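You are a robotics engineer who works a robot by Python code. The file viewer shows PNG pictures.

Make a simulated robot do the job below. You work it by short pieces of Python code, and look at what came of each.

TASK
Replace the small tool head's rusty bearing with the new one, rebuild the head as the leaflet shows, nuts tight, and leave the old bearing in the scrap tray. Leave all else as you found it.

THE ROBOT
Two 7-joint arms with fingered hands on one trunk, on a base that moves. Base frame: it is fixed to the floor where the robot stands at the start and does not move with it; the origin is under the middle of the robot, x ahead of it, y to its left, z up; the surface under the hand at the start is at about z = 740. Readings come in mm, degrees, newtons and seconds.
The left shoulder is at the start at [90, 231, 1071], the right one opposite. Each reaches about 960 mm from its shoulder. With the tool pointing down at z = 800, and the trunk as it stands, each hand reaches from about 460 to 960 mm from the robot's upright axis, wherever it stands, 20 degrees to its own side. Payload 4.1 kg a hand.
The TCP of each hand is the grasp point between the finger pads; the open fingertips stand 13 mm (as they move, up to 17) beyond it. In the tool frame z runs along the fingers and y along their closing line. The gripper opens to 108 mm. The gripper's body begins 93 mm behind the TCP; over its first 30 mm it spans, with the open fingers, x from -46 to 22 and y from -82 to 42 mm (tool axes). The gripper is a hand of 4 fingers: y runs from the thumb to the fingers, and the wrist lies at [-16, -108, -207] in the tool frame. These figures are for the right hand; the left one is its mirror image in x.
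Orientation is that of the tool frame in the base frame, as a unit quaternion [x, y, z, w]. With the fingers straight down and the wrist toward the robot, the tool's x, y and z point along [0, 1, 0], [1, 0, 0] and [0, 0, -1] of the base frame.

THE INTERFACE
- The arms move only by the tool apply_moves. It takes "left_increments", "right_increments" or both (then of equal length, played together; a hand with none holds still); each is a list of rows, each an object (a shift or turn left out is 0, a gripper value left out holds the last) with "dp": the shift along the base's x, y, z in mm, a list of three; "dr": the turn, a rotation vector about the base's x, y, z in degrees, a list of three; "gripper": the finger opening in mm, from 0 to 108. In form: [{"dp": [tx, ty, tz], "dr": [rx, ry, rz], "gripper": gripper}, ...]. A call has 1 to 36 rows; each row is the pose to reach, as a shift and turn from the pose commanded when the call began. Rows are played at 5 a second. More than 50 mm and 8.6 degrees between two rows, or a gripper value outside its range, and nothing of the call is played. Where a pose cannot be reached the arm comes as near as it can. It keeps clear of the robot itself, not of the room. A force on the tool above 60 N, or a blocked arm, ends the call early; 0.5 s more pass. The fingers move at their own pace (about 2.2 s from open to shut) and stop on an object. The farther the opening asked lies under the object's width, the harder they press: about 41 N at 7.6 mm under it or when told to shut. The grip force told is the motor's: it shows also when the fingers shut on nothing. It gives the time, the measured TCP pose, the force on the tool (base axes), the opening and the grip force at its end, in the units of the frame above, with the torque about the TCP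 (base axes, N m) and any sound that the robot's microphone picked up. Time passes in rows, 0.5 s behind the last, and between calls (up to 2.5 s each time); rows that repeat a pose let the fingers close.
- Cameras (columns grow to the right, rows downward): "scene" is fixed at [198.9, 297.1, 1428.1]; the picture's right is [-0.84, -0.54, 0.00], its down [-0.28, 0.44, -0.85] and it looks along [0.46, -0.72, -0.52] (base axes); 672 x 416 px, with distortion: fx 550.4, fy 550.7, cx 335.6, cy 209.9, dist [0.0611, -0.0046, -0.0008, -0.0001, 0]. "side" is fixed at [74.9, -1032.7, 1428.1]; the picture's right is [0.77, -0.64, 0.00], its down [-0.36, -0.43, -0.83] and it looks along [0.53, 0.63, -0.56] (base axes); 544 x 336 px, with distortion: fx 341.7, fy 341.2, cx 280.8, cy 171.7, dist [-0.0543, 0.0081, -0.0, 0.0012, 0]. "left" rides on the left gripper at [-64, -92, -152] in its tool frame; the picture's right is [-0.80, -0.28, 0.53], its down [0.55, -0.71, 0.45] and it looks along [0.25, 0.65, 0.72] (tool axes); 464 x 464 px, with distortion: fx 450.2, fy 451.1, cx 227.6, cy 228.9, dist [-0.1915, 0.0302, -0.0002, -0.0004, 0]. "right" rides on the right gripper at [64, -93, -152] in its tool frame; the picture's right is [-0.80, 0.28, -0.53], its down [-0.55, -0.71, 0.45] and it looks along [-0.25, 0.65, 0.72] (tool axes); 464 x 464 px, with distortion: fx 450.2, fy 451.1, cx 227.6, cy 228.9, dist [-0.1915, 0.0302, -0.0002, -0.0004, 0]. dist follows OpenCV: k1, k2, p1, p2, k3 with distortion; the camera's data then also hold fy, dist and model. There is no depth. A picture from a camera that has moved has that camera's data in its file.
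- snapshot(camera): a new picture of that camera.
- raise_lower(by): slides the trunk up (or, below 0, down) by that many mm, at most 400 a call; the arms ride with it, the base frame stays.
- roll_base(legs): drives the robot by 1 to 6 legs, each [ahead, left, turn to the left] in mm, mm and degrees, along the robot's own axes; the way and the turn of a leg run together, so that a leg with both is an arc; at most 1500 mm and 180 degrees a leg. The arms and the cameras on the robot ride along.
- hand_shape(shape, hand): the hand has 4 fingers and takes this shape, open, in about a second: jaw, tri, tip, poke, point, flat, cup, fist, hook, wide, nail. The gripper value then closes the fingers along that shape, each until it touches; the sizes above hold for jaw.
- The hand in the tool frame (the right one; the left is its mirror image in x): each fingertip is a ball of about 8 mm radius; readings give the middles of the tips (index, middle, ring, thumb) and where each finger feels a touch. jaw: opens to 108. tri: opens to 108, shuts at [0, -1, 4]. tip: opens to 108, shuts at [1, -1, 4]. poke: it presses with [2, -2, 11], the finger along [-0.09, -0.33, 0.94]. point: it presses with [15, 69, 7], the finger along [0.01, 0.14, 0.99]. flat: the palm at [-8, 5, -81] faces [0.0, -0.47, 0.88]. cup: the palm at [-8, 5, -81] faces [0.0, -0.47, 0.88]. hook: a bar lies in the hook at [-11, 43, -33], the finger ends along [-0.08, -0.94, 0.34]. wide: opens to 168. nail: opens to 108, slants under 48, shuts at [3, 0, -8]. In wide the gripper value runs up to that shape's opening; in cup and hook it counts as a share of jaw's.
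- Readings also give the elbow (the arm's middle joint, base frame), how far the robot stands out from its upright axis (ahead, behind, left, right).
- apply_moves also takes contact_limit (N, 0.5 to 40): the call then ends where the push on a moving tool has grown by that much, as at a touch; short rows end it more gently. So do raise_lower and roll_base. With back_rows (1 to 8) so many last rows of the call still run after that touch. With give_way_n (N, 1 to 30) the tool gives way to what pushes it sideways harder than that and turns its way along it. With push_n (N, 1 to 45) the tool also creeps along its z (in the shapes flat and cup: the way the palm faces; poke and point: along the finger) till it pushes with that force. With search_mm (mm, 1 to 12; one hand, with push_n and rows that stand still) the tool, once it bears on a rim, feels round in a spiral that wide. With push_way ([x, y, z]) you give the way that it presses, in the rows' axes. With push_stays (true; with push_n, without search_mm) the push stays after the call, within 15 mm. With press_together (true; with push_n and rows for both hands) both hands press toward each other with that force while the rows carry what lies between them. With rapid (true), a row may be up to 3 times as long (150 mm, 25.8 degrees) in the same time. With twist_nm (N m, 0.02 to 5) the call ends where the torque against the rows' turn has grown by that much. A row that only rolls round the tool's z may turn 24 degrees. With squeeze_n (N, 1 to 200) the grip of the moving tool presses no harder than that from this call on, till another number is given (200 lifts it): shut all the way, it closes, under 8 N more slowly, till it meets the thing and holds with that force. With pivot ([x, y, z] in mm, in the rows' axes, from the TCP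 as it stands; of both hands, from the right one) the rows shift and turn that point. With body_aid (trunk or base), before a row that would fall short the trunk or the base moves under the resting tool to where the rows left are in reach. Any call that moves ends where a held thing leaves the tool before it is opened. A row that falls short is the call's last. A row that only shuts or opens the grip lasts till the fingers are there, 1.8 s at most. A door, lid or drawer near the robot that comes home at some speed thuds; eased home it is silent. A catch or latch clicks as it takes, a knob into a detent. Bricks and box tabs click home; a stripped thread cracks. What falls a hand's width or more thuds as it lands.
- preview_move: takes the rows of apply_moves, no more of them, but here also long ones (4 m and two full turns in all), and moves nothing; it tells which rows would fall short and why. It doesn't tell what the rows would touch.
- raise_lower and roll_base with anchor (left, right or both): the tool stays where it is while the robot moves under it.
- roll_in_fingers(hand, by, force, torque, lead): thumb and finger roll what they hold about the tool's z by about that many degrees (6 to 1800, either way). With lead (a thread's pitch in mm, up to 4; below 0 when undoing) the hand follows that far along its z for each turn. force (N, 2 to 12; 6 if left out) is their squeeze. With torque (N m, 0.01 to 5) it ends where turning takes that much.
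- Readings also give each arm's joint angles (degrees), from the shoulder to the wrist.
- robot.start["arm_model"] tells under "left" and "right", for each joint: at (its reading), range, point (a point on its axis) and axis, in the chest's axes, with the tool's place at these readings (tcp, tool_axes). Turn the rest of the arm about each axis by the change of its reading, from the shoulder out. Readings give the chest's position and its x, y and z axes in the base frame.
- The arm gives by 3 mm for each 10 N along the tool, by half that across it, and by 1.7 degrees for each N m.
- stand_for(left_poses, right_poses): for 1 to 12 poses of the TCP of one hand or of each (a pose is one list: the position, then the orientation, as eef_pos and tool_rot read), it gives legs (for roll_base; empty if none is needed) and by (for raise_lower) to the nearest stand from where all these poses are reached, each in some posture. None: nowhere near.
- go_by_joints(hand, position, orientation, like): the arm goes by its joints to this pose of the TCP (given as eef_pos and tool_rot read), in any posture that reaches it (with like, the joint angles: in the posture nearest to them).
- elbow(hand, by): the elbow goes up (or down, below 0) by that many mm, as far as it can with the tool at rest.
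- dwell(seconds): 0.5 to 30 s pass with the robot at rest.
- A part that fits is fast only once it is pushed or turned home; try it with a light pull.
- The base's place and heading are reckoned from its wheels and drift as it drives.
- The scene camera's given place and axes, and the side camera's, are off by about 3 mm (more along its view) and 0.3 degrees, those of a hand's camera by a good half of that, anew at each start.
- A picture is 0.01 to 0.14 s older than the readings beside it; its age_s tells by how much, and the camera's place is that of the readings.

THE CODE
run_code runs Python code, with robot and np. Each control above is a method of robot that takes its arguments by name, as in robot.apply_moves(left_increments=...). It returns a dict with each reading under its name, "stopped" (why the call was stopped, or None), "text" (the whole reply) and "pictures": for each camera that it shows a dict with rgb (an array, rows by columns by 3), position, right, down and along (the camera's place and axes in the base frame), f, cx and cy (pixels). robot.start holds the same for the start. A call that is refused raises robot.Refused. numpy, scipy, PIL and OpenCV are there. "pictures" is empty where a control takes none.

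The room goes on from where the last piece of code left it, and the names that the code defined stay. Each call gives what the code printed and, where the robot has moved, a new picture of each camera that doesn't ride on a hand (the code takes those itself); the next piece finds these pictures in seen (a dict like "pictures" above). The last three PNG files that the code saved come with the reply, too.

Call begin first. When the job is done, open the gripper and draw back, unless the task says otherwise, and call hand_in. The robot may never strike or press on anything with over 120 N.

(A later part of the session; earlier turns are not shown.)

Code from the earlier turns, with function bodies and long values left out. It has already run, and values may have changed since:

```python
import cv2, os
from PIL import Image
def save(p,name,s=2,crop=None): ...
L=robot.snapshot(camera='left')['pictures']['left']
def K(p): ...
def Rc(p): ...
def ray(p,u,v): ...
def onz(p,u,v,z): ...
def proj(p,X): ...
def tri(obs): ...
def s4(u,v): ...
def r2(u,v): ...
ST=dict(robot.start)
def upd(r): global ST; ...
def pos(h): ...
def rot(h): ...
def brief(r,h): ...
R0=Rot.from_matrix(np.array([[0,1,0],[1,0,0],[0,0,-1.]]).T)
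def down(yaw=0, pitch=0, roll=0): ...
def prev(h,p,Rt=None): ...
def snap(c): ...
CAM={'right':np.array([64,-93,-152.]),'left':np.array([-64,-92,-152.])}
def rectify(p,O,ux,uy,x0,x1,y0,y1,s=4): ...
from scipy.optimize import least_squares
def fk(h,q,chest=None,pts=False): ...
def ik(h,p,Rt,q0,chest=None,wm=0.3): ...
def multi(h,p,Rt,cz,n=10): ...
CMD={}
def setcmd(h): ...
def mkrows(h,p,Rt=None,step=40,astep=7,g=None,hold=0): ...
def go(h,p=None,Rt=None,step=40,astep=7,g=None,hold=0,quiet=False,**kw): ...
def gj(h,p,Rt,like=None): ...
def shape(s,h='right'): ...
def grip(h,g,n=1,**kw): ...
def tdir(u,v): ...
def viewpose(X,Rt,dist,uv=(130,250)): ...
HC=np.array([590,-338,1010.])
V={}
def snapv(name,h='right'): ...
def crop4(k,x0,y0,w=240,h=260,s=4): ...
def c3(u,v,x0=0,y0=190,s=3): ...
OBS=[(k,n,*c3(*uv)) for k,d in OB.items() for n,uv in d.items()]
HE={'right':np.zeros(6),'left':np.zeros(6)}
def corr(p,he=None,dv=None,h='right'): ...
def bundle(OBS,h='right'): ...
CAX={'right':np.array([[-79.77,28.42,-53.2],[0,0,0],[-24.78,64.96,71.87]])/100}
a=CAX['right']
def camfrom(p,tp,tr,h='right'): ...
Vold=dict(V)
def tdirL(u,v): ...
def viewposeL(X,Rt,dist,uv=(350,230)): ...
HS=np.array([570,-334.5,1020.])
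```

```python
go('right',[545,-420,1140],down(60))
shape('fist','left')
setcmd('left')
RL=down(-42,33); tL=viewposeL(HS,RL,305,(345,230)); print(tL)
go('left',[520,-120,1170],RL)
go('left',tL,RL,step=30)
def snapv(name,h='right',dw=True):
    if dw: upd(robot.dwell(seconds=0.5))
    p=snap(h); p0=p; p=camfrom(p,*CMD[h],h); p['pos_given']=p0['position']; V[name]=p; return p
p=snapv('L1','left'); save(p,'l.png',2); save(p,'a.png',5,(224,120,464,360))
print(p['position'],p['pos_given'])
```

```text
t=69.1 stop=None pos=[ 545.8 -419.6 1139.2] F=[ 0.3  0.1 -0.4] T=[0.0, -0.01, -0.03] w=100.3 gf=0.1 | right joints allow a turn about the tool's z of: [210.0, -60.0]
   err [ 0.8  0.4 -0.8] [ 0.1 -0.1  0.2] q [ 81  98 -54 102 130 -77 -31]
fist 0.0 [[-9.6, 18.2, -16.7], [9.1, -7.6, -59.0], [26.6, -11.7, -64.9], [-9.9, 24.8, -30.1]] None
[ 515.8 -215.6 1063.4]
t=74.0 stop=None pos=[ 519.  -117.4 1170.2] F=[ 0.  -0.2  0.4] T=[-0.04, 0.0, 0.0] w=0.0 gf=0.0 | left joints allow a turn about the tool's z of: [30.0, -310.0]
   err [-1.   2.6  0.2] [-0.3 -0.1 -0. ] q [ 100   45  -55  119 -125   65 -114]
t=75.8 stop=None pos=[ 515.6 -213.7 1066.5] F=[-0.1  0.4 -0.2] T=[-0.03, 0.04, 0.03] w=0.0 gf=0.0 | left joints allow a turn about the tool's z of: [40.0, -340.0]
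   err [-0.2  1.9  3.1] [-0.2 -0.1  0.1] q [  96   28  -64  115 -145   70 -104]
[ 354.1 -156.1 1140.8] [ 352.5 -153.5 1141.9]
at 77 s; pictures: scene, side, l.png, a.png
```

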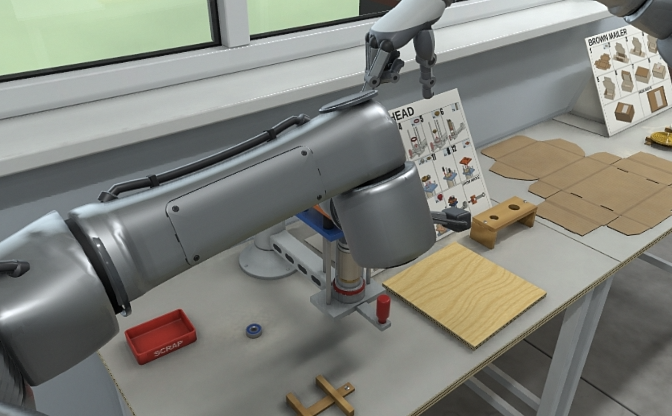

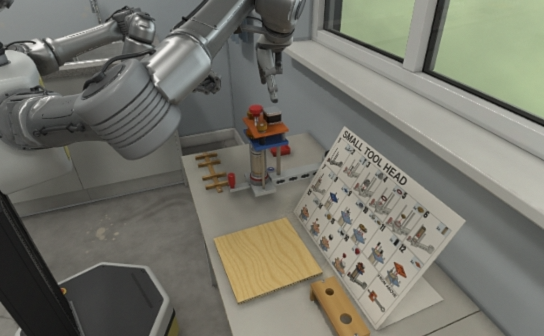

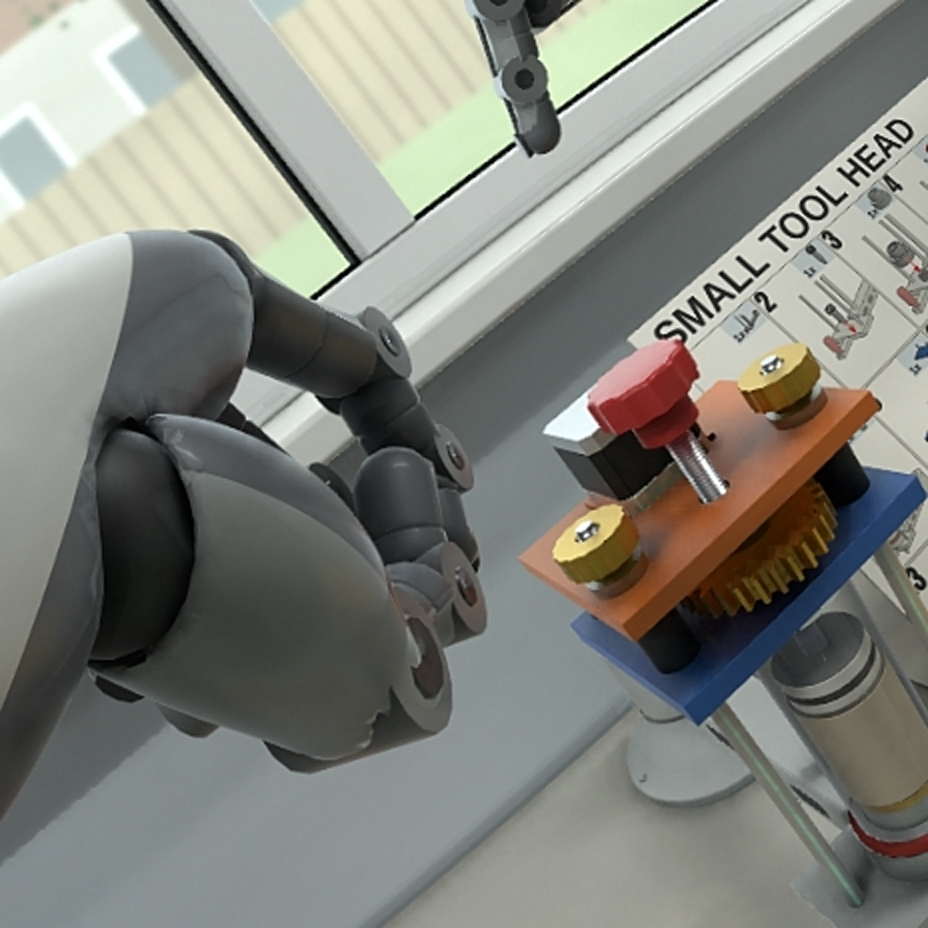

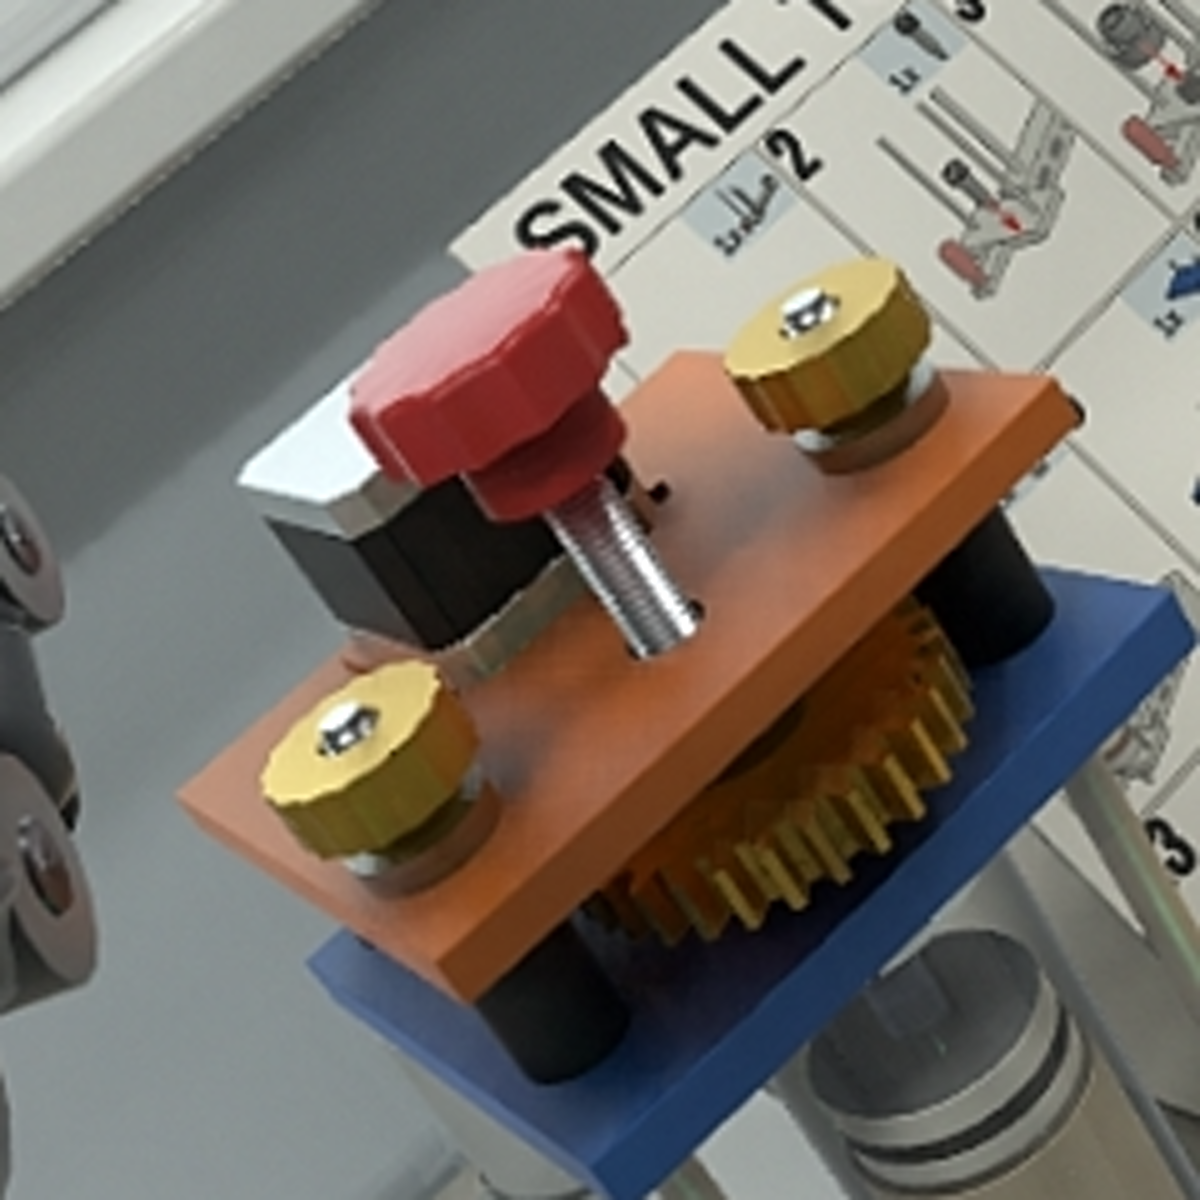

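```python
def c5(u,v): return c3(u,v,224,120,5)
OL=dict(FL=(437,962),FR=(1056,378),BL=(177,797),BR=(678,352),sL=(343,718),sR=(803,300))
OBS2=OBS+[('L1',n,*c5(*uv)) for n,uv in OL.items()]
def bundle(OBS):
    names=sorted({o[1] for o in OBS}); views=sorted({o[0] for o in OBS})
    X0=np.array([tri([(V[k],u,v) for k,n_,u,v in OBS if n_==n])[0] for n in names])
    def f(x):
        dv=x[12:12+6*len(views)].reshape(-1,6);X=x[12+6*len(views):].reshape(-1,3)
        cs={k:corr(V[k],x[6:12] if k[0]=='L' else x[:6],dv[i]) for i,k in enumerate(views)}
        r=[(proj(cs[k],X[names.index(n)])[0]-(u,v))/0.5 for k,n,u,v in OBS]
        return np.r_[np.ravel(r),x[:3]/1.5,x[3:6]/0.2,x[6:9]/2.2,x[9:12]/0.25,(dv[:,:3]/0.25).ravel(),(dv[:,3:]/0.05).ravel()]
    s=least_squares(f,np.r_[np.zeros(12+6*len(views)),X0.ravel()])
    x=s.x; np.set_printoptions(precision=2)
    cov=np.linalg.inv(s.jac.T@s.jac)
    print('he',x[:12],'\nsd',np.sqrt(np.diag(cov))[:12],'rms px',np.sqrt(np.mean(s.fun[:2*len(OBS)]**2))*.5)
    print(x[12:12+6*len(views)].reshape(-1,6)); np.set_printoptions(precision=1)
    X=x[12+6*len(views):].reshape(-1,3)
    for n,a,b in zip(names,X,X0): print(n,a,'raw',b)
    return x[:6],x[6:12],dict(zip(names,X))
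heR,heL,PT=bundle(OBS2)
HE['right']=heR;HE['left']=heL
O=(PT['sL']+PT['sR'])/2; vv=PT['FL']-PT['FR']+PT['BL']-PT['BR']+PT['sL']-PT['sR']; vv[2]=0; vv/=np.linalg.norm(vv); uu=np.array([vv[1],-vv[0],0]); print(O,np.degrees(np.arctan2(uu[1],uu[0])))
for n in PT: print(n,round((PT[n]-O)@uu,1),round((PT[n]-O)@vv,1))
from PIL import ImageDraw
def sideview(p,C,w=70,z0=955,z1=1075,s=8,grid=True):
    d=np.array(C,float)-p['position']; d[2]=0; d/=np.linalg.norm(d); rx=np.array([d[1],-d[0],0])
    im=rectify(p,np.array([C[0],C[1],z1]),rx,np.array([0,0,-1.]),-w,w,0,z1-z0,s)
    I=Image.fromarray(im); D=ImageDraw.Draw(I)
    if grid:
        for z in range(int(np.ceil(z0/10)*10),int(z1),10):
            y=(z1-z)*s; D.line([(0,y),(14,y)],fill=(255,255,0)); D.text((16,y-5),str(z),fill=(255,255,0)); D.line([(w*s-4,y),(w*s+4,y)],fill=(0,255,0))
    return np.array(I)
pl=corr(V['L1'],h='left')
save(np.hstack([sideview(pl,O,35),sideview(pl,PT['sL'],25),sideview(pl,PT['sR'],25)]),'a.png',1)
```

```text
he [-0.54  0.61  0.58  0.1   0.13 -0.03  1.44 -0.37 -1.71 -0.28 -0.03 -0.06] 
sd [0.62 0.92 1.3  0.14 0.11 0.16 1.03 1.92 1.38 0.19 0.18 0.17] rms px 0.4140680736401381
[[ 0.    0.02  0.02 -0.01 -0.   -0.  ]
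 [ 0.1   0.29  0.12  0.01 -0.01  0.04]
 [-0.2  -0.37 -0.07 -0.    0.01 -0.03]
 [ 0.15 -0.11  0.08 -0.01  0.    0.  ]
 [-0.06  0.2  -0.11  0.    0.01  0.  ]
 [ 0.01 -0.04 -0.04  0.   -0.01 -0.01]]
BL [ 655.5 -303.4 1009.2] raw [ 655.8 -303.6 1008.5]
BR [ 619.2 -412.1 1008.3] raw [ 619.5 -412.7 1007.3]
FL [ 566.5 -272.9 1007.9] raw [ 566.6 -273.1 1007. ]
FR [ 530.  -381.9 1006.8] raw [ 529.8 -382.4 1005.8]
kn [ 570.1 -334.5 1058.3] raw [ 570.1 -334.6 1058.8]
sL [ 584.4 -293.5 1029.6] raw [ 584.4 -293.6 1029.1]
sR [ 556.6 -376.1 1029.7] raw [ 556.5 -376.5 1028.9]
[ 570.5 -334.8 1029.7] -18.535555980836655
BL 70.6 56.8
BR 70.8 -57.7
FL -23.4 57.4
FR -23.4 -57.5
kn -0.5 0.2
sL 0.1 43.6
sR -0.1 -43.6
at 77 s; pictures: a.png
```

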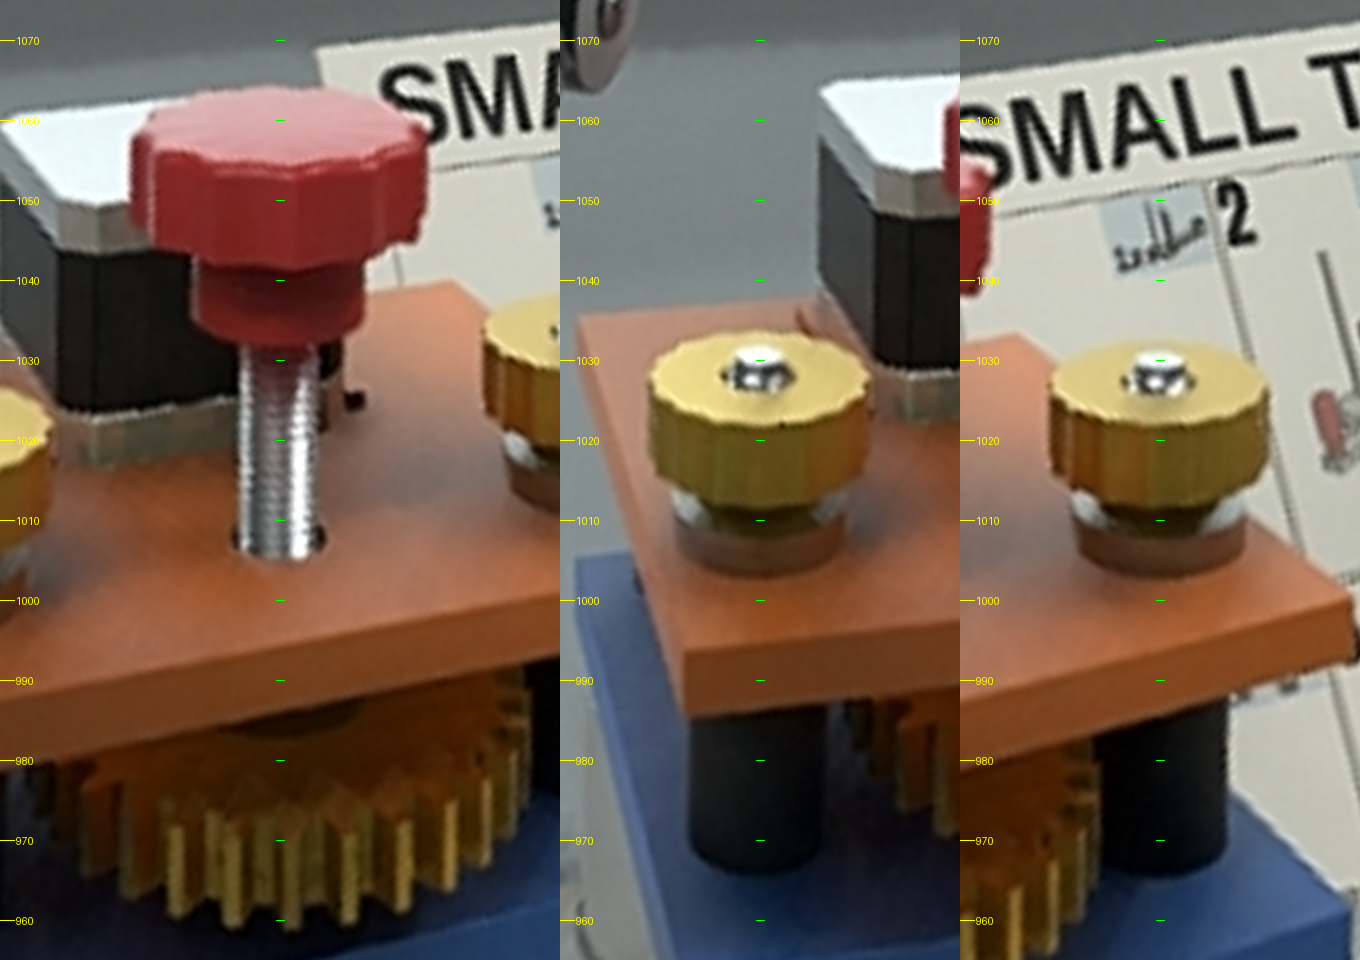

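```python
YH=71.5; RH=down(YH)
def hp(u,v,z): 
    p=O+uu*u+vv*v; p[2]=z; return p
go('right',[470,-560,1100],RH)
go('right',[450,-640,940],RH); snapv('b1')
go('right',[455,-810,900],RH); snapv('b2')
go('right',[400,-790,900],down(20)); snapv('b3')
save(np.hstack([V[k]['rgb'] for k in ('b1','b2','b3')]),'a.png',1)
def topview(p,z,C,w=60,s=6,hgt=None,grid=10):
    # table-aligned top view: up = +u, right = -v
    hgt=w if hgt is None else hgt
    im=rectify(p,np.array([C[0],C[1],z]),-vv,-uu,-w,w,-hgt,hgt,s)
    I=Image.fromarray(im); D=ImageDraw.Draw(I)
    if grid:
        for a in np.arange(-(w//grid)*grid,w+1,grid):
            for b in np.arange(-(hgt//grid)*grid,hgt+1,grid):
                x=(w+a)*s;y=(hgt+b)*s; k=4 if a==0 and b==0 else 1
                D.line([(x-k,y),(x+k,y)],fill=(0,255,0));D.line([(x,y-k),(x,y+k)],fill=(0,255,0))
    return np.array(I)
RC=np.array([446,-775,793.])
save(np.vstack([topview(corr(V[k]),793,RC,90,6,40) for k in ('b2','b3')]),'b.png',1)
```

```text
t=80.8 stop=None pos=[ 470.  -561.4 1102.3] F=[ 0.3  0.2 -0.1] T=[0.03, -0.02, -0.02] w=100.3 gf=0.1 | right joints allow a turn about the tool's z of: [160.0, -40.0]
   err [ 0.  -1.4  2.3] [ 0.3 -0.4 -0. ] q [ 70 108 -56  89 142 -89 -65]
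t=83.3 stop=None pos=[ 452.1 -641.4  940.1] F=[ 0.6 -0.1 -1. ] T=[0.03, -0.01, 0.02] w=100.3 gf=0.0 | right joints allow a turn about the tool's z of: [60.0, -110.0]
   err [ 2.1 -1.4  0.1] [ 0.1 -0.2 -0. ] q [ 59 106 -71  81 146 -78 -90]
t=86.4 stop=None pos=[ 453.5 -770.3  910.1] F=[0.8 0.5 0.1] T=[0.0, 0.0, 0.02] w=100.3 gf=0.1 | right hand out of reach, approached as far as the arm can: row 4 (row 4: the arm is stretched; short by 9.0 mm and 0.0 degrees) / right joints allow a turn about the tool's z of: [0.0, 0.0]
   err [-1.5 39.7 10.1] [ 0.1 -0.2 -0. ] q [  63   81  -69   19  135 -107 -114]
t=90.0 stop=None pos=[ 400.4 -748.   909.5] F=[-0.4  0.2  0.1] T=[0.0, 0.01, 0.01] w=100.3 gf=0.1 | right joints allow a turn about the tool's z of: [30.0, -130.0]
   err [ 0.4 42.   9.5] [ 0.3  0.1 -0.2] q [ 57 117 -85  84 152 -47 -64]
at 92 s; pictures: scene, side, a.png, b.png
```

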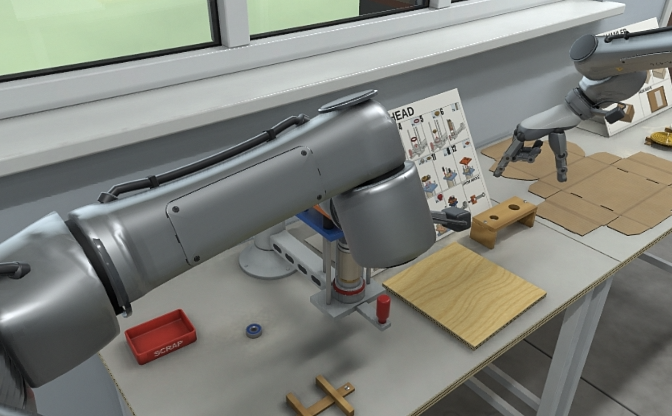

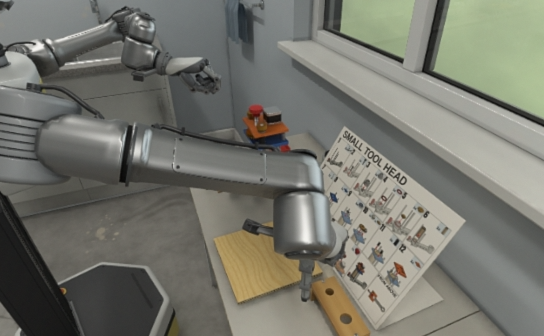

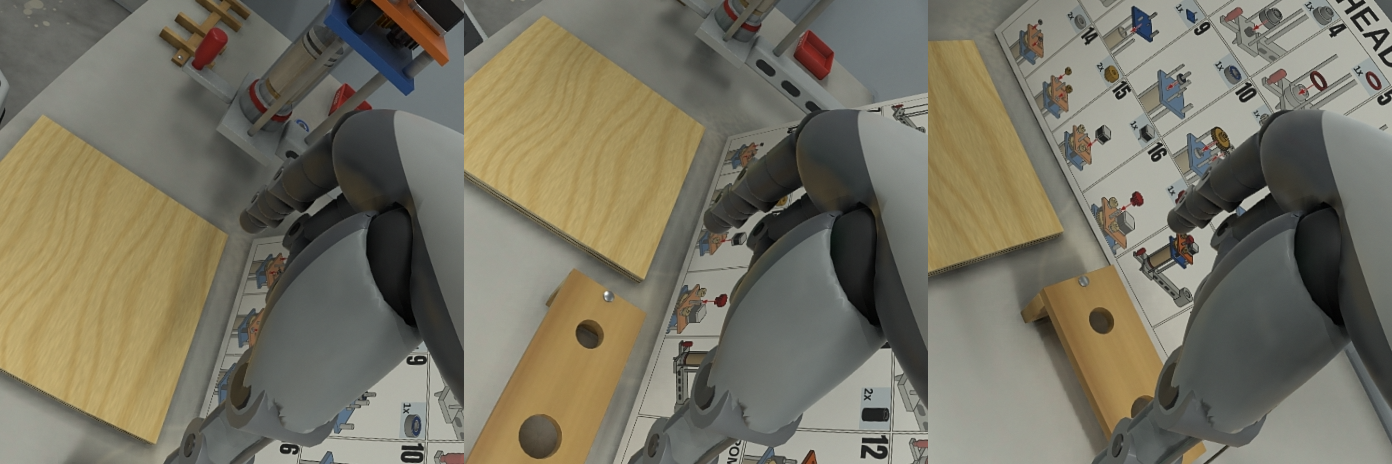

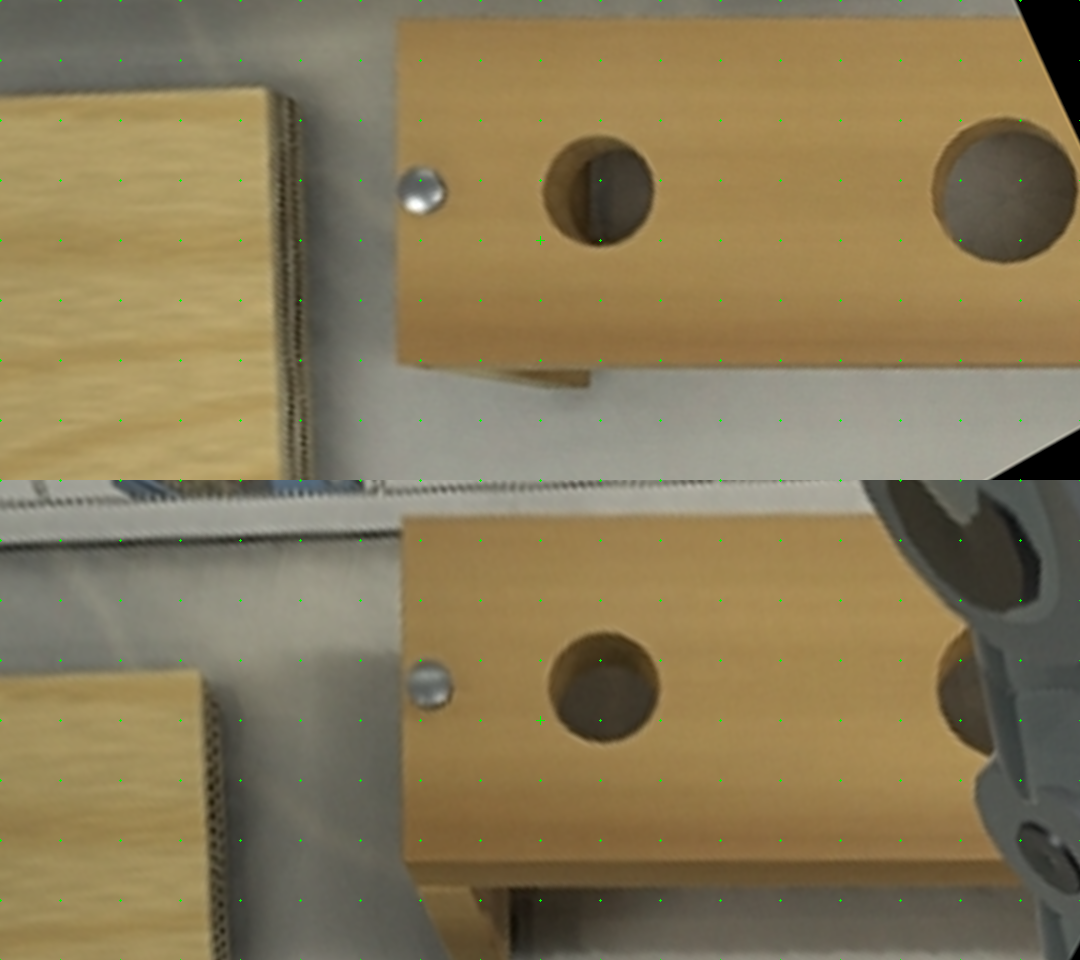

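```python
def go(h,p=None,Rt=None,step=40,astep=7,g=None,hold=0,quiet=False,**kw):
    if p is None: p=CMD[h][0]
    rows=mkrows(h,p,Rt,step,astep,g,hold)
    assert len(rows)<=36,len(rows)
    r=upd(robot.apply_moves(**{h+'_increments':rows},**kw))
    short='out of reach' in r['text']
    if r['stopped'] or short or 'push_n' in kw or 'give_way_n' in kw: 
        CMD[h]=(pos(h),CMD[h][1] if (Rt is None and 'give_way_n' not in kw and not short) else rot(h))
    else: CMD[h]=(np.array(p,float),CMD[h][1] if Rt is None else Rt)
    if not quiet or r['stopped'] or short:
        brief(r,h); print('   err',pos(h)-CMD[h][0],(rot(h)*CMD[h][1].inv()).as_rotvec(degrees=True),'q',np.round(r[h+'_joint angles']).astype(int))
    if short: raise RuntimeError('short of reach')
    return r
CMD['right']=(pos('right'),CMD['right'][1])
for k in ('b2','b3'):
    p=V[k]; V[k]=camfrom(p,p['pos_given']-p['tr'].apply(CAM['right']),p['tr'])
gj('right',[400,-750,905],down(0)); snapv('b4')
print(V['b4']['position'],V['b4']['pos_given'])
cb={k:corr(V[k]) for k in ('b1','b2','b3','b4')}
print('hole',tri([(cb['b2'],589-464,334),(cb['b3'],1101-928,320)]))
print('board BR',tri([(cb['b1'],157,443),(cb['b2'],642-464,279),(cb['b3'],1062-928,233)]))
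print('board BL',tri([(cb['b1'],227,234),(cb['b2'],704-464,130),(cb['b3'],974-928,40)]))
print('board FL',tri([(cb['b1'],43,115),(cb['b2'],545-464,16)]))
RC=np.array([460,-741,797.])
save(np.vstack([topview(cb[k],797,RC,90,5,35) for k in ('b2','b3','b4')]),'b.png',1)
```

```text
t=97.0 stop=None pos=[ 399.7 -751.8  904.8] F=[-0.1 -0.4 -1. ] T=[-0.02, 0.01, 0.0] w=100.3 gf=0.1 | 
   err [-0.3 -1.8 -0.2] [ 0.4 -0.2  0.2] q [-26  73  42  97  85 -71 -12] chest [2.2, -2.3, 1114.1]
[ 307. -686. 1057.] [ 307.1 -687.  1056.2]
hole (array([ 451.7, -744.2,  793.9]), [0.5, 0.5])
board BR (array([ 507.9, -671.3,  746.9]), [2.2, 1.2, 1.9])
board BL (array([ 571.6, -458.9,  745.2]), [2.7, 2.1, 2.6])
board FL (array([ 359.6, -393.1,  745. ]), [0.9, 0.9])
at 99 s; pictures: scene, side, b.png
```

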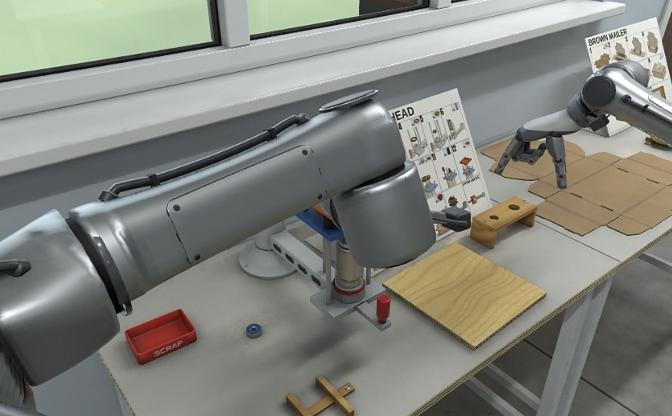

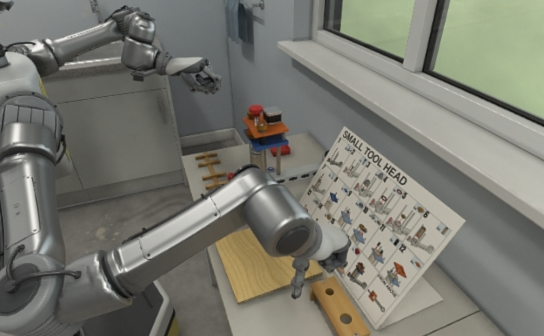

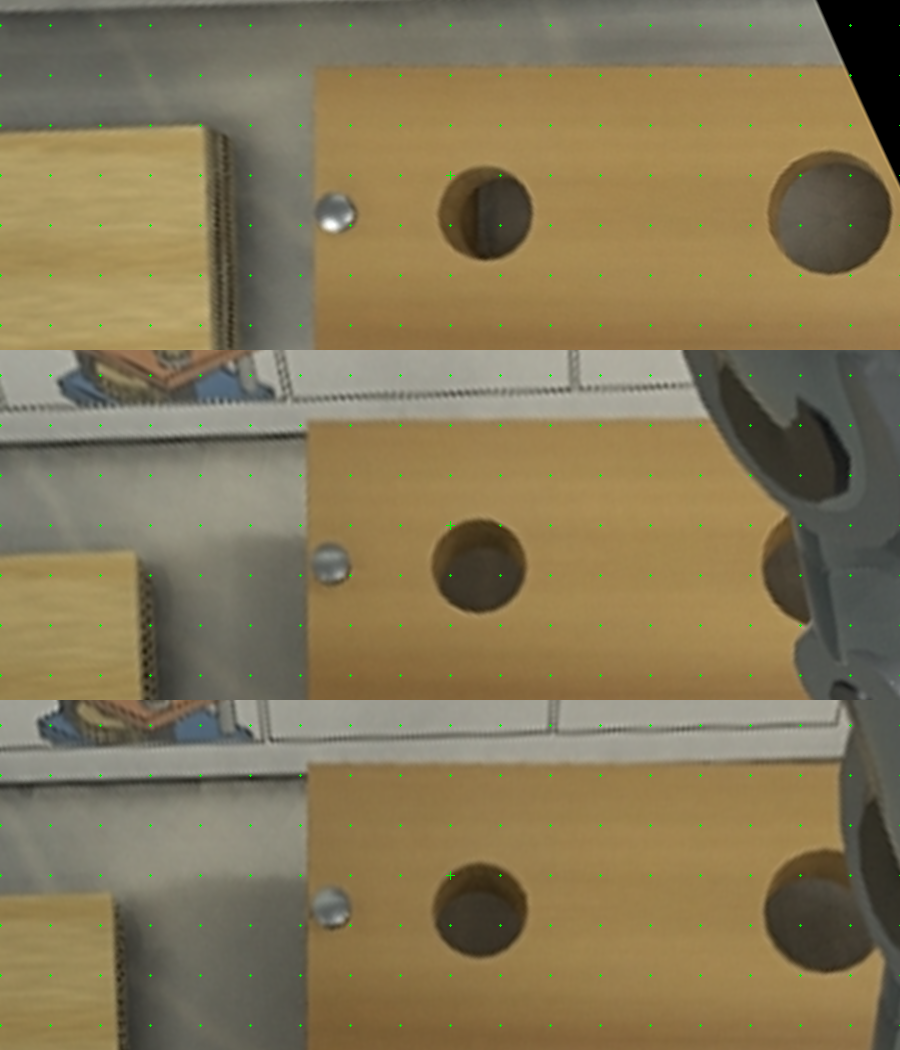

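```python
def chk(h,p,Rt=None):
    r=robot.preview_move(**{h+'_increments':mkrows(h,p,Rt,45,8)}); ok='every row is in reach' in r['text']
    if not ok: print(r['text'])
    return ok
def mv(h,p,Rt=None,**kw):
    if not chk(h,p,Rt): raise RuntimeError('preview failed')
    return go(h,p,Rt,**kw)
def sync(h='right'):
    q=np.array(ST[h+'_joint angles']); return gj(h,CMD[h][0],CMD[h][1],q)
mv('right',[470,-580,1080],down(40))
mv('right',hp(0,-60,1125),RH)
shape('tri')
mv('right',hp(0,0,1090),RH,g=60,hold=3)
print(ST['right_elbow'],ST['chest position'])
def both(nm,C=None,w=70,z0=990,z1=1110,s=6):
    a=snapv(nm); b=snapv('L'+nm,'left',False)
    C=CMD['right'][0] if C is None else C
    sv=sideview(corr(b,h='left'),C,w,z0,z1,s)
    rr=cv2.resize(np.ascontiguousarray(a['rgb'][200:464,60:324]),(sv.shape[0],sv.shape[0]),interpolation=cv2.INTER_CUBIC)
    save(np.hstack([sv,rr]),'a.png',1)
both('k0')
```

```text
t=102.8 stop=None pos=[ 470.4 -579.5 1081.9] F=[-0.6  0.  -0.2] T=[0.0, 0.0, -0.03] w=100.3 gf=0.1 | right joints allow a turn about the tool's z of: [210.0, -60.0]
   err [0.4 0.5 1.9] [-0.1  0.2 -0.1] q [ -6  93  36  99 115 -85 -26]
t=105.5 stop=None pos=[ 552.8 -393.1 1125.4] F=[-0.6 -0.4  0.6] T=[0.01, 0.01, 0.0] w=100.3 gf=0.1 | right joints allow a turn about the tool's z of: [220.0, -130.0]
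   err [ 1.4 -1.4  0.4] [-0.1  0.   0.1] q [ 55  80 -13 101 120 -95 -28]
tri 103.3 [[8.6, 60.6, 4.5], [-10.1, 57.3, 4.9], [-28.0, -7.7, -59.5], [-7.0, -60.3, 2.6]] None
t=108.1 stop=None pos=[ 572.6 -335.6 1089.6] F=[-0.9 -0.4 -0.4] T=[-0.02, 0.0, -0.05] w=55.4 gf=0.0 | right joints allow a turn about the tool's z of: [220.0, -140.0]
   err [ 2.1 -0.8 -0.4] [-0.1  0.   0.1] q [ 55  75 -17 106 114 -90 -23]
[280.6, -568.2, 1127.9] [3.9, -0.6, 1115.5]
at 109 s; pictures: scene, side, a.png
```

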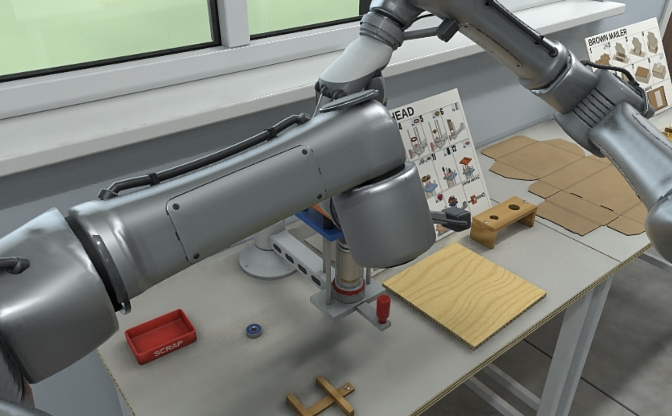

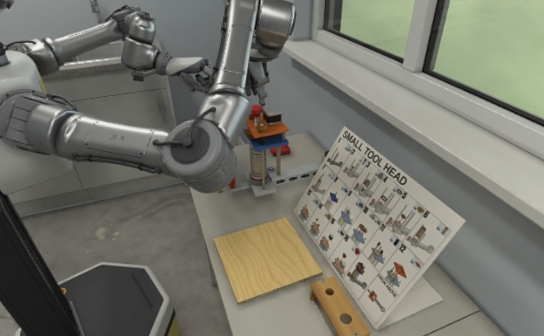

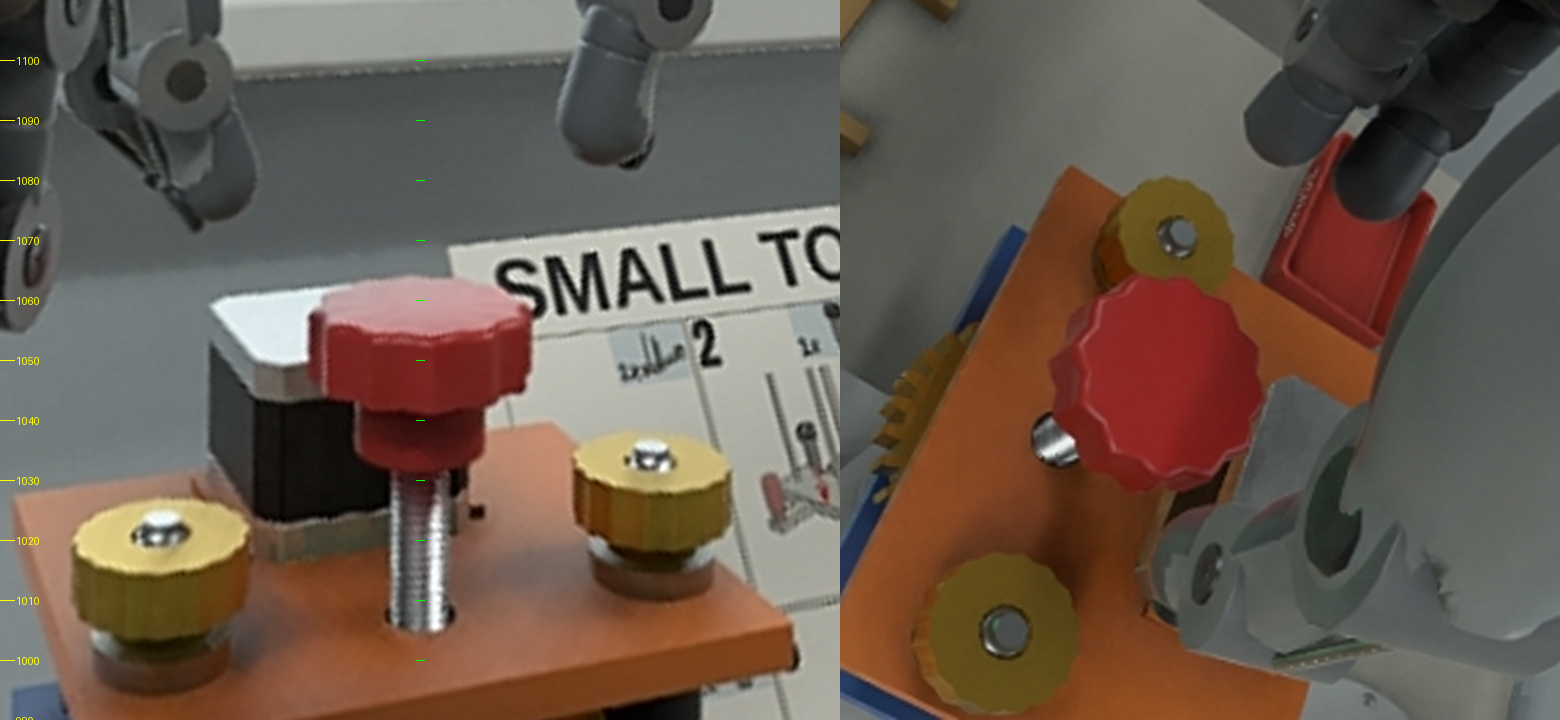

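```python
def headuv(p,u,v,z):
    X=onz(p,u,v,z); return np.array([(X-O)@uu,(X-O)@vv])
pc=corr(V['k0']); 
def k0(u,v): return (60+(u-840+.5)/(720/264)-.5,200+(v+.5)/(720/264)-.5)
print(headuv(pc,*k0(1180,234),1029.6),headuv(pc,*k0(1010,632),1029.6),headuv(pc,*k0(1168,378),1058.3))
go('right',hp(0,0,1057),RH,step=10,hold=1,contact_limit=4)
both('k1')
```

```text
[-2.6 43.7] [ -2.  -43.9] [-2.5 -0.7]
t=110.4 stop=None pos=[ 571.1 -335.7 1057.1] F=[-0.7 -0.3 -0.4] T=[0.0, 0.02, -0.01] w=60.1 gf=0.1 | right joints allow a turn about the tool's z of: [190.0, -150.0]
   err [ 0.6 -0.9  0.1] [-0.1  0.   0.1] q [ 51  75 -17 108 112 -87 -24]
at 111 s; pictures: scene, side, a.png
```

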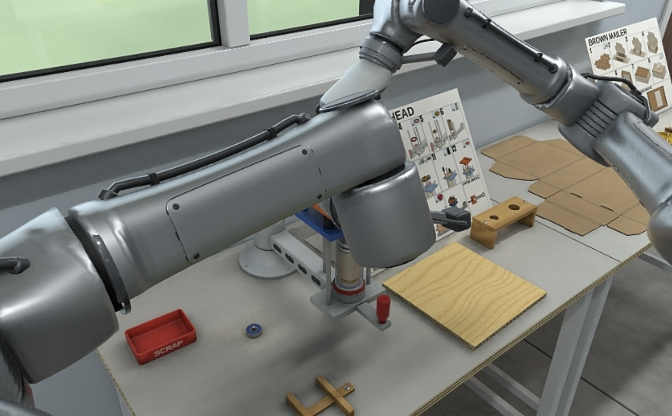

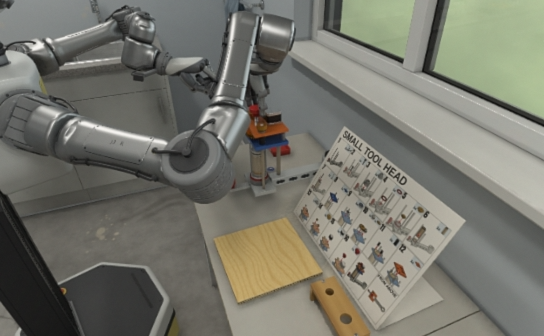

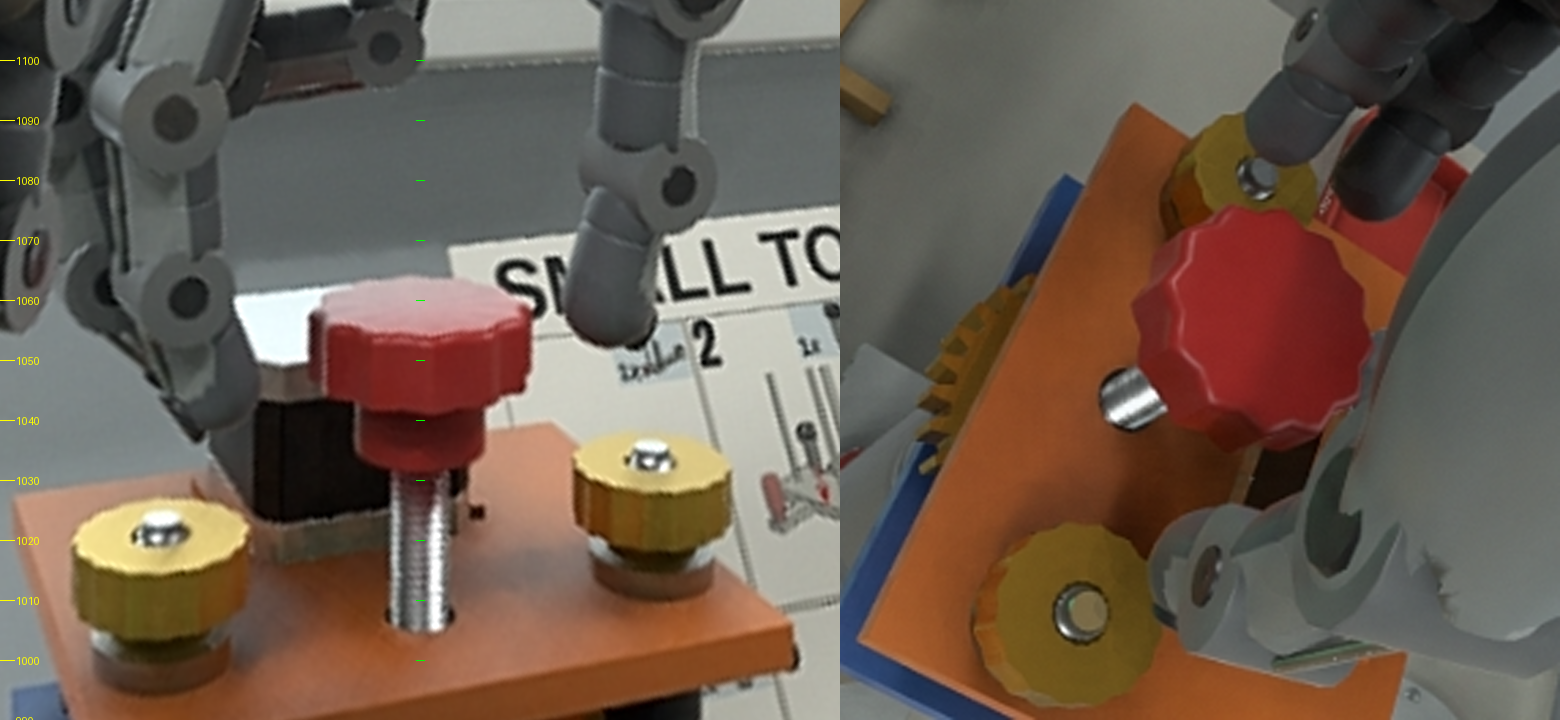

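```python
def shiftcmd(du,dv,dz=0,h='right'):
    CMD[h]=(CMD[h][0]+uu*du+vv*dv+np.array([0,0,dz]),CMD[h][1])
shiftcmd(2.0,0.2)
go('right',hp(0,0,1057),RH,hold=1)
r=grip('right',0,3,squeeze_n=8); print(r['text'])
r=upd(robot.dwell(seconds=1)); brief(r,'right')
both('k2')
```

```text
t=111.5 stop=None pos=[ 569.5 -335.6 1055.5] F=[0.5 0.6 0. ] T=[-0.02, -0.02, -0.03] w=60.1 gf=0.0 | right joints allow a turn about the tool's z of: [210.0, -150.0]
   err [-1.  -0.8 -1.5] [-0.1 -0.1  0.1] q [ 51  75 -18 109 112 -86 -24]
grip->0: w=29.3 gf=5.5 F=[0.2, 0.8, 0.1] tips=[[9.9, 20.6, 4.3], [-9.3, 21.6, 4.0], [-27.9, -7.7, -64.1], [-2.5, -25.9, 3.1]] {'right_touch': [[8.4, 16.2, 4.2], [-7.7, 15.4, 3.9], None, [-0.6, -20.7, 3.0]]}
time_s: 113.6
left_eef_pos: [515.0, -213.2, 1065.6]
left_tool_rot: [0.875, 0.391, 0.116, 0.261]
left_ft_force: [0.6, 0.5, -0.3]
left_mean force: [0.06, 0.03, -0.03]
left_wrist_torque: [-0.02, -0.03, -0.01]
left_gripper_width: 0.0
left_gripper_force: 0.0
left_shape: fist
left_fingertips: [[-7.6, 9.8, -18.2], [11.4, -8.2, -61.8], [26.7, -10.7, -67.9], [-8.8, 20.3, -30.5]]
left_joint angles: [96.1, 27.6, -64.2, 115.4, -144.8, 69.8, -103.3]
left_elbow: [470.8, 254.5, 1204.4]
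right_eef_pos: [569.9, -335.6, 1055.6]
right_tool_rot: [0.16, 0.987, -0.001, 0.0]
right_ft_force: [0.2, 0.8, 0.1]
right_mean force: [0.1, 0.16, 0.16]
right_wrist_torque: [-0.03, -0.02, 0.01]
right_gripper_width: 29.3
right_gripper_force: 5.5
right_shape: tri
right_fingertips: [[9.9, 20.6, 4.3], [-9.3, 21.6, 4.0], [-27.9, -7.7, -64.1], [-2.5, -25.9, 3.1]]
right_touch: [[8.4, 16.2, 4.2], [-7.7, 15.4, 3.9], -, [-0.6, -20.7, 3.0]]
right_joint angles: [50.6, 75.3, -17.5, 108.9, 112.5, -86.3, -24.0]
right_elbow: [267.4, -574.6, 1118.5]
right joints allow a turn about the tool's z of: [210.0, -150.0]
trunk travel left (down, up): [-625.0, 315.0]
robot x, y, heading: [-0.1, 0.3, 0.1]
stands out: [627.0, 289.0, 323.0, 658.0]
chest position: [5.5, -2.6, 1118.4]
chest axes: [[1.0, 0.0, -0.004], [0.0, 1.0, 0.0019], [0.004, -0.0019, 1.0]]
t=114.6 stop=None pos=[ 569.9 -335.6 1055.6] F=[-1.   0.5  0. ] T=[0.02, 0.02, -0.01] w=29.2 gf=6.2 |
at 115 s; pictures: scene, side, a.png
```

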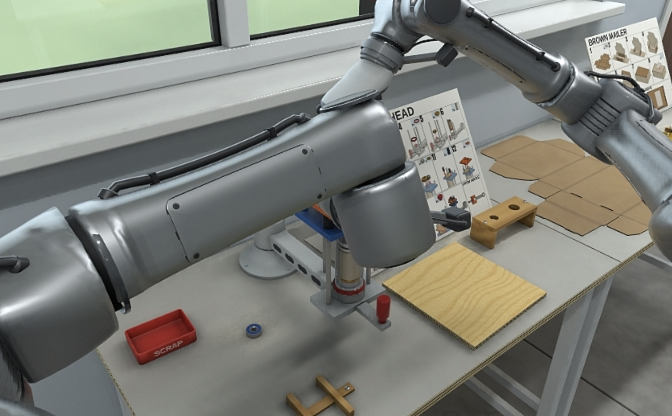

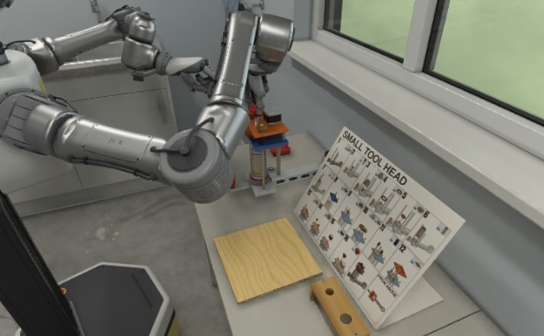

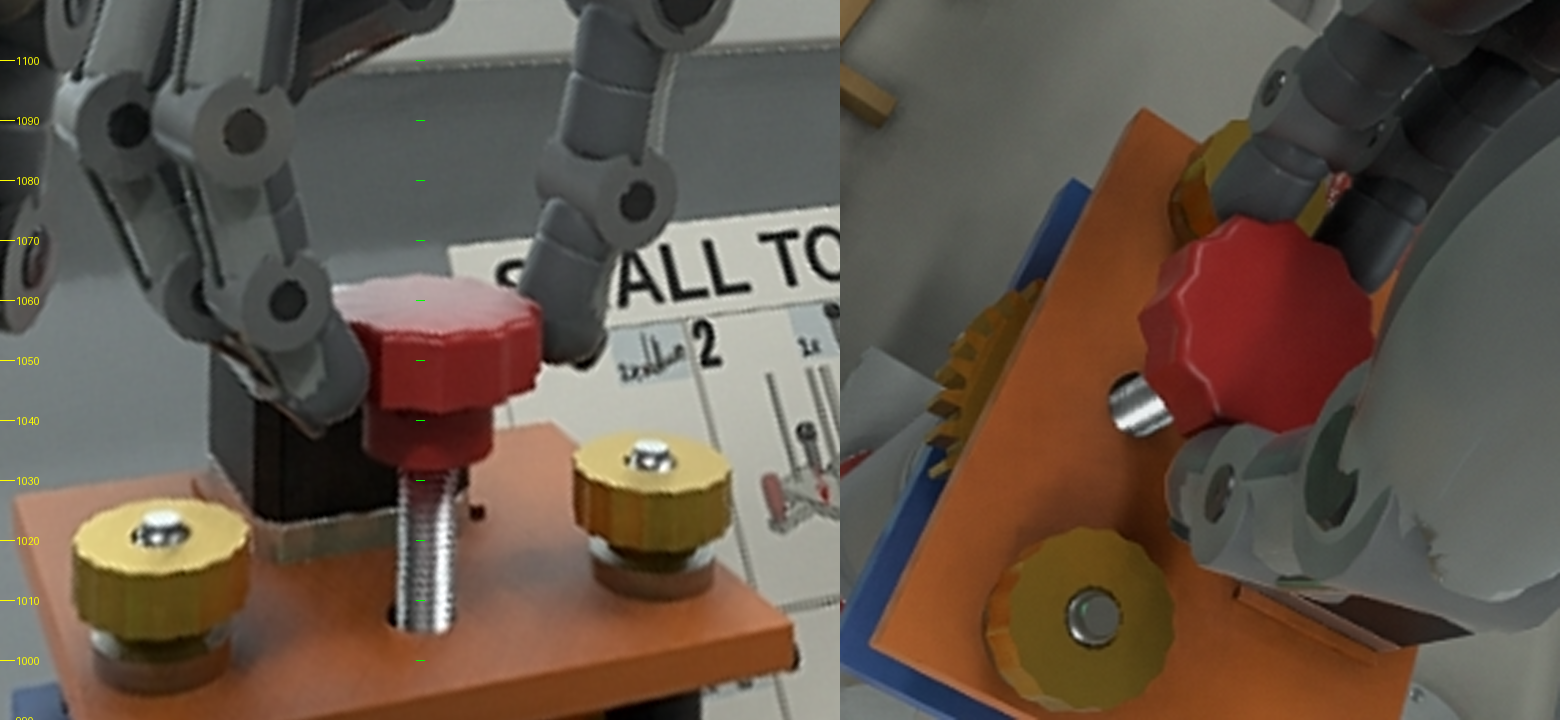

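```python
def mf(h='right',s=1.0):
    r=upd(robot.dwell(seconds=s)); return np.array(r[h+'_mean force'])
def rep(h='right',s=1.0):
    f=mf(h,s); print('meanF uvz',np.round([f@uu,f@vv,f[2]],2).tolist(),'w',ST[h+'_gripper_width'],'gf',ST[h+'_gripper_force'],'touch',ST.get(h+'_touch') if h+'_touch' in ST['text'] else None)
def brief(r,h):
    s=f"t={r['time_s']:.1f} stop={r['stopped']} pos={np.array(r[h+'_eef_pos'])} F={np.array(r[h+'_ft_force'])} T={r[h+'_wrist_torque']} w={r[h+'_gripper_width']} gf={r[h+'_gripper_force']}"
    known=('time_s','left_','right_','trunk travel','robot x','stands out','chest ','right joints allow','left joints allow')
    ex=[l for l in r['text'].split('\n') if not l.startswith(known)]
    print(s, '|', ' / '.join(ex))
go('right',hp(0,1.5,1057),RH,hold=1); rep()
go('right',hp(0,1.5,1063),RH,step=1,contact_limit=4); rep()
both('k3')
```

```text
t=116.0 stop=None pos=[ 570.7 -335.2 1056.9] F=[0.  0.3 0.6] T=[0.01, 0.02, 0.02] w=29.6 gf=4.9 | 
   err [-0.3 -1.8 -0.1] [-0.1  0.   0.1] q [ 51  75 -18 109 112 -86 -24]
meanF uvz [0.1, 0.27, 0.27] w 29.6 gf 6.0 touch [[9.1, 14.7, 5.0], [-8.1, 14.8, 4.4], None, [-0.2, -20.4, 2.6]]
t=119.5 stop=None pos=[ 568.  -331.8 1063.7] F=[ 0.1 -0.7 -1.9] T=[-0.07, 0.0, -0.01] w=29.0 gf=8.5 | 
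   err [-3.   1.6  0.7] [-0.1  0.   0.1] q [ 52  75 -18 109 113 -87 -23]
meanF uvz [0.53, -0.6, -1.0] w 28.9 gf 7.8 touch [[8.5, 14.8, 3.3], [-8.5, 14.7, 3.9], None, [-0.1, -19.9, 2.6]]
at 121 s; pictures: scene, side, a.png
```

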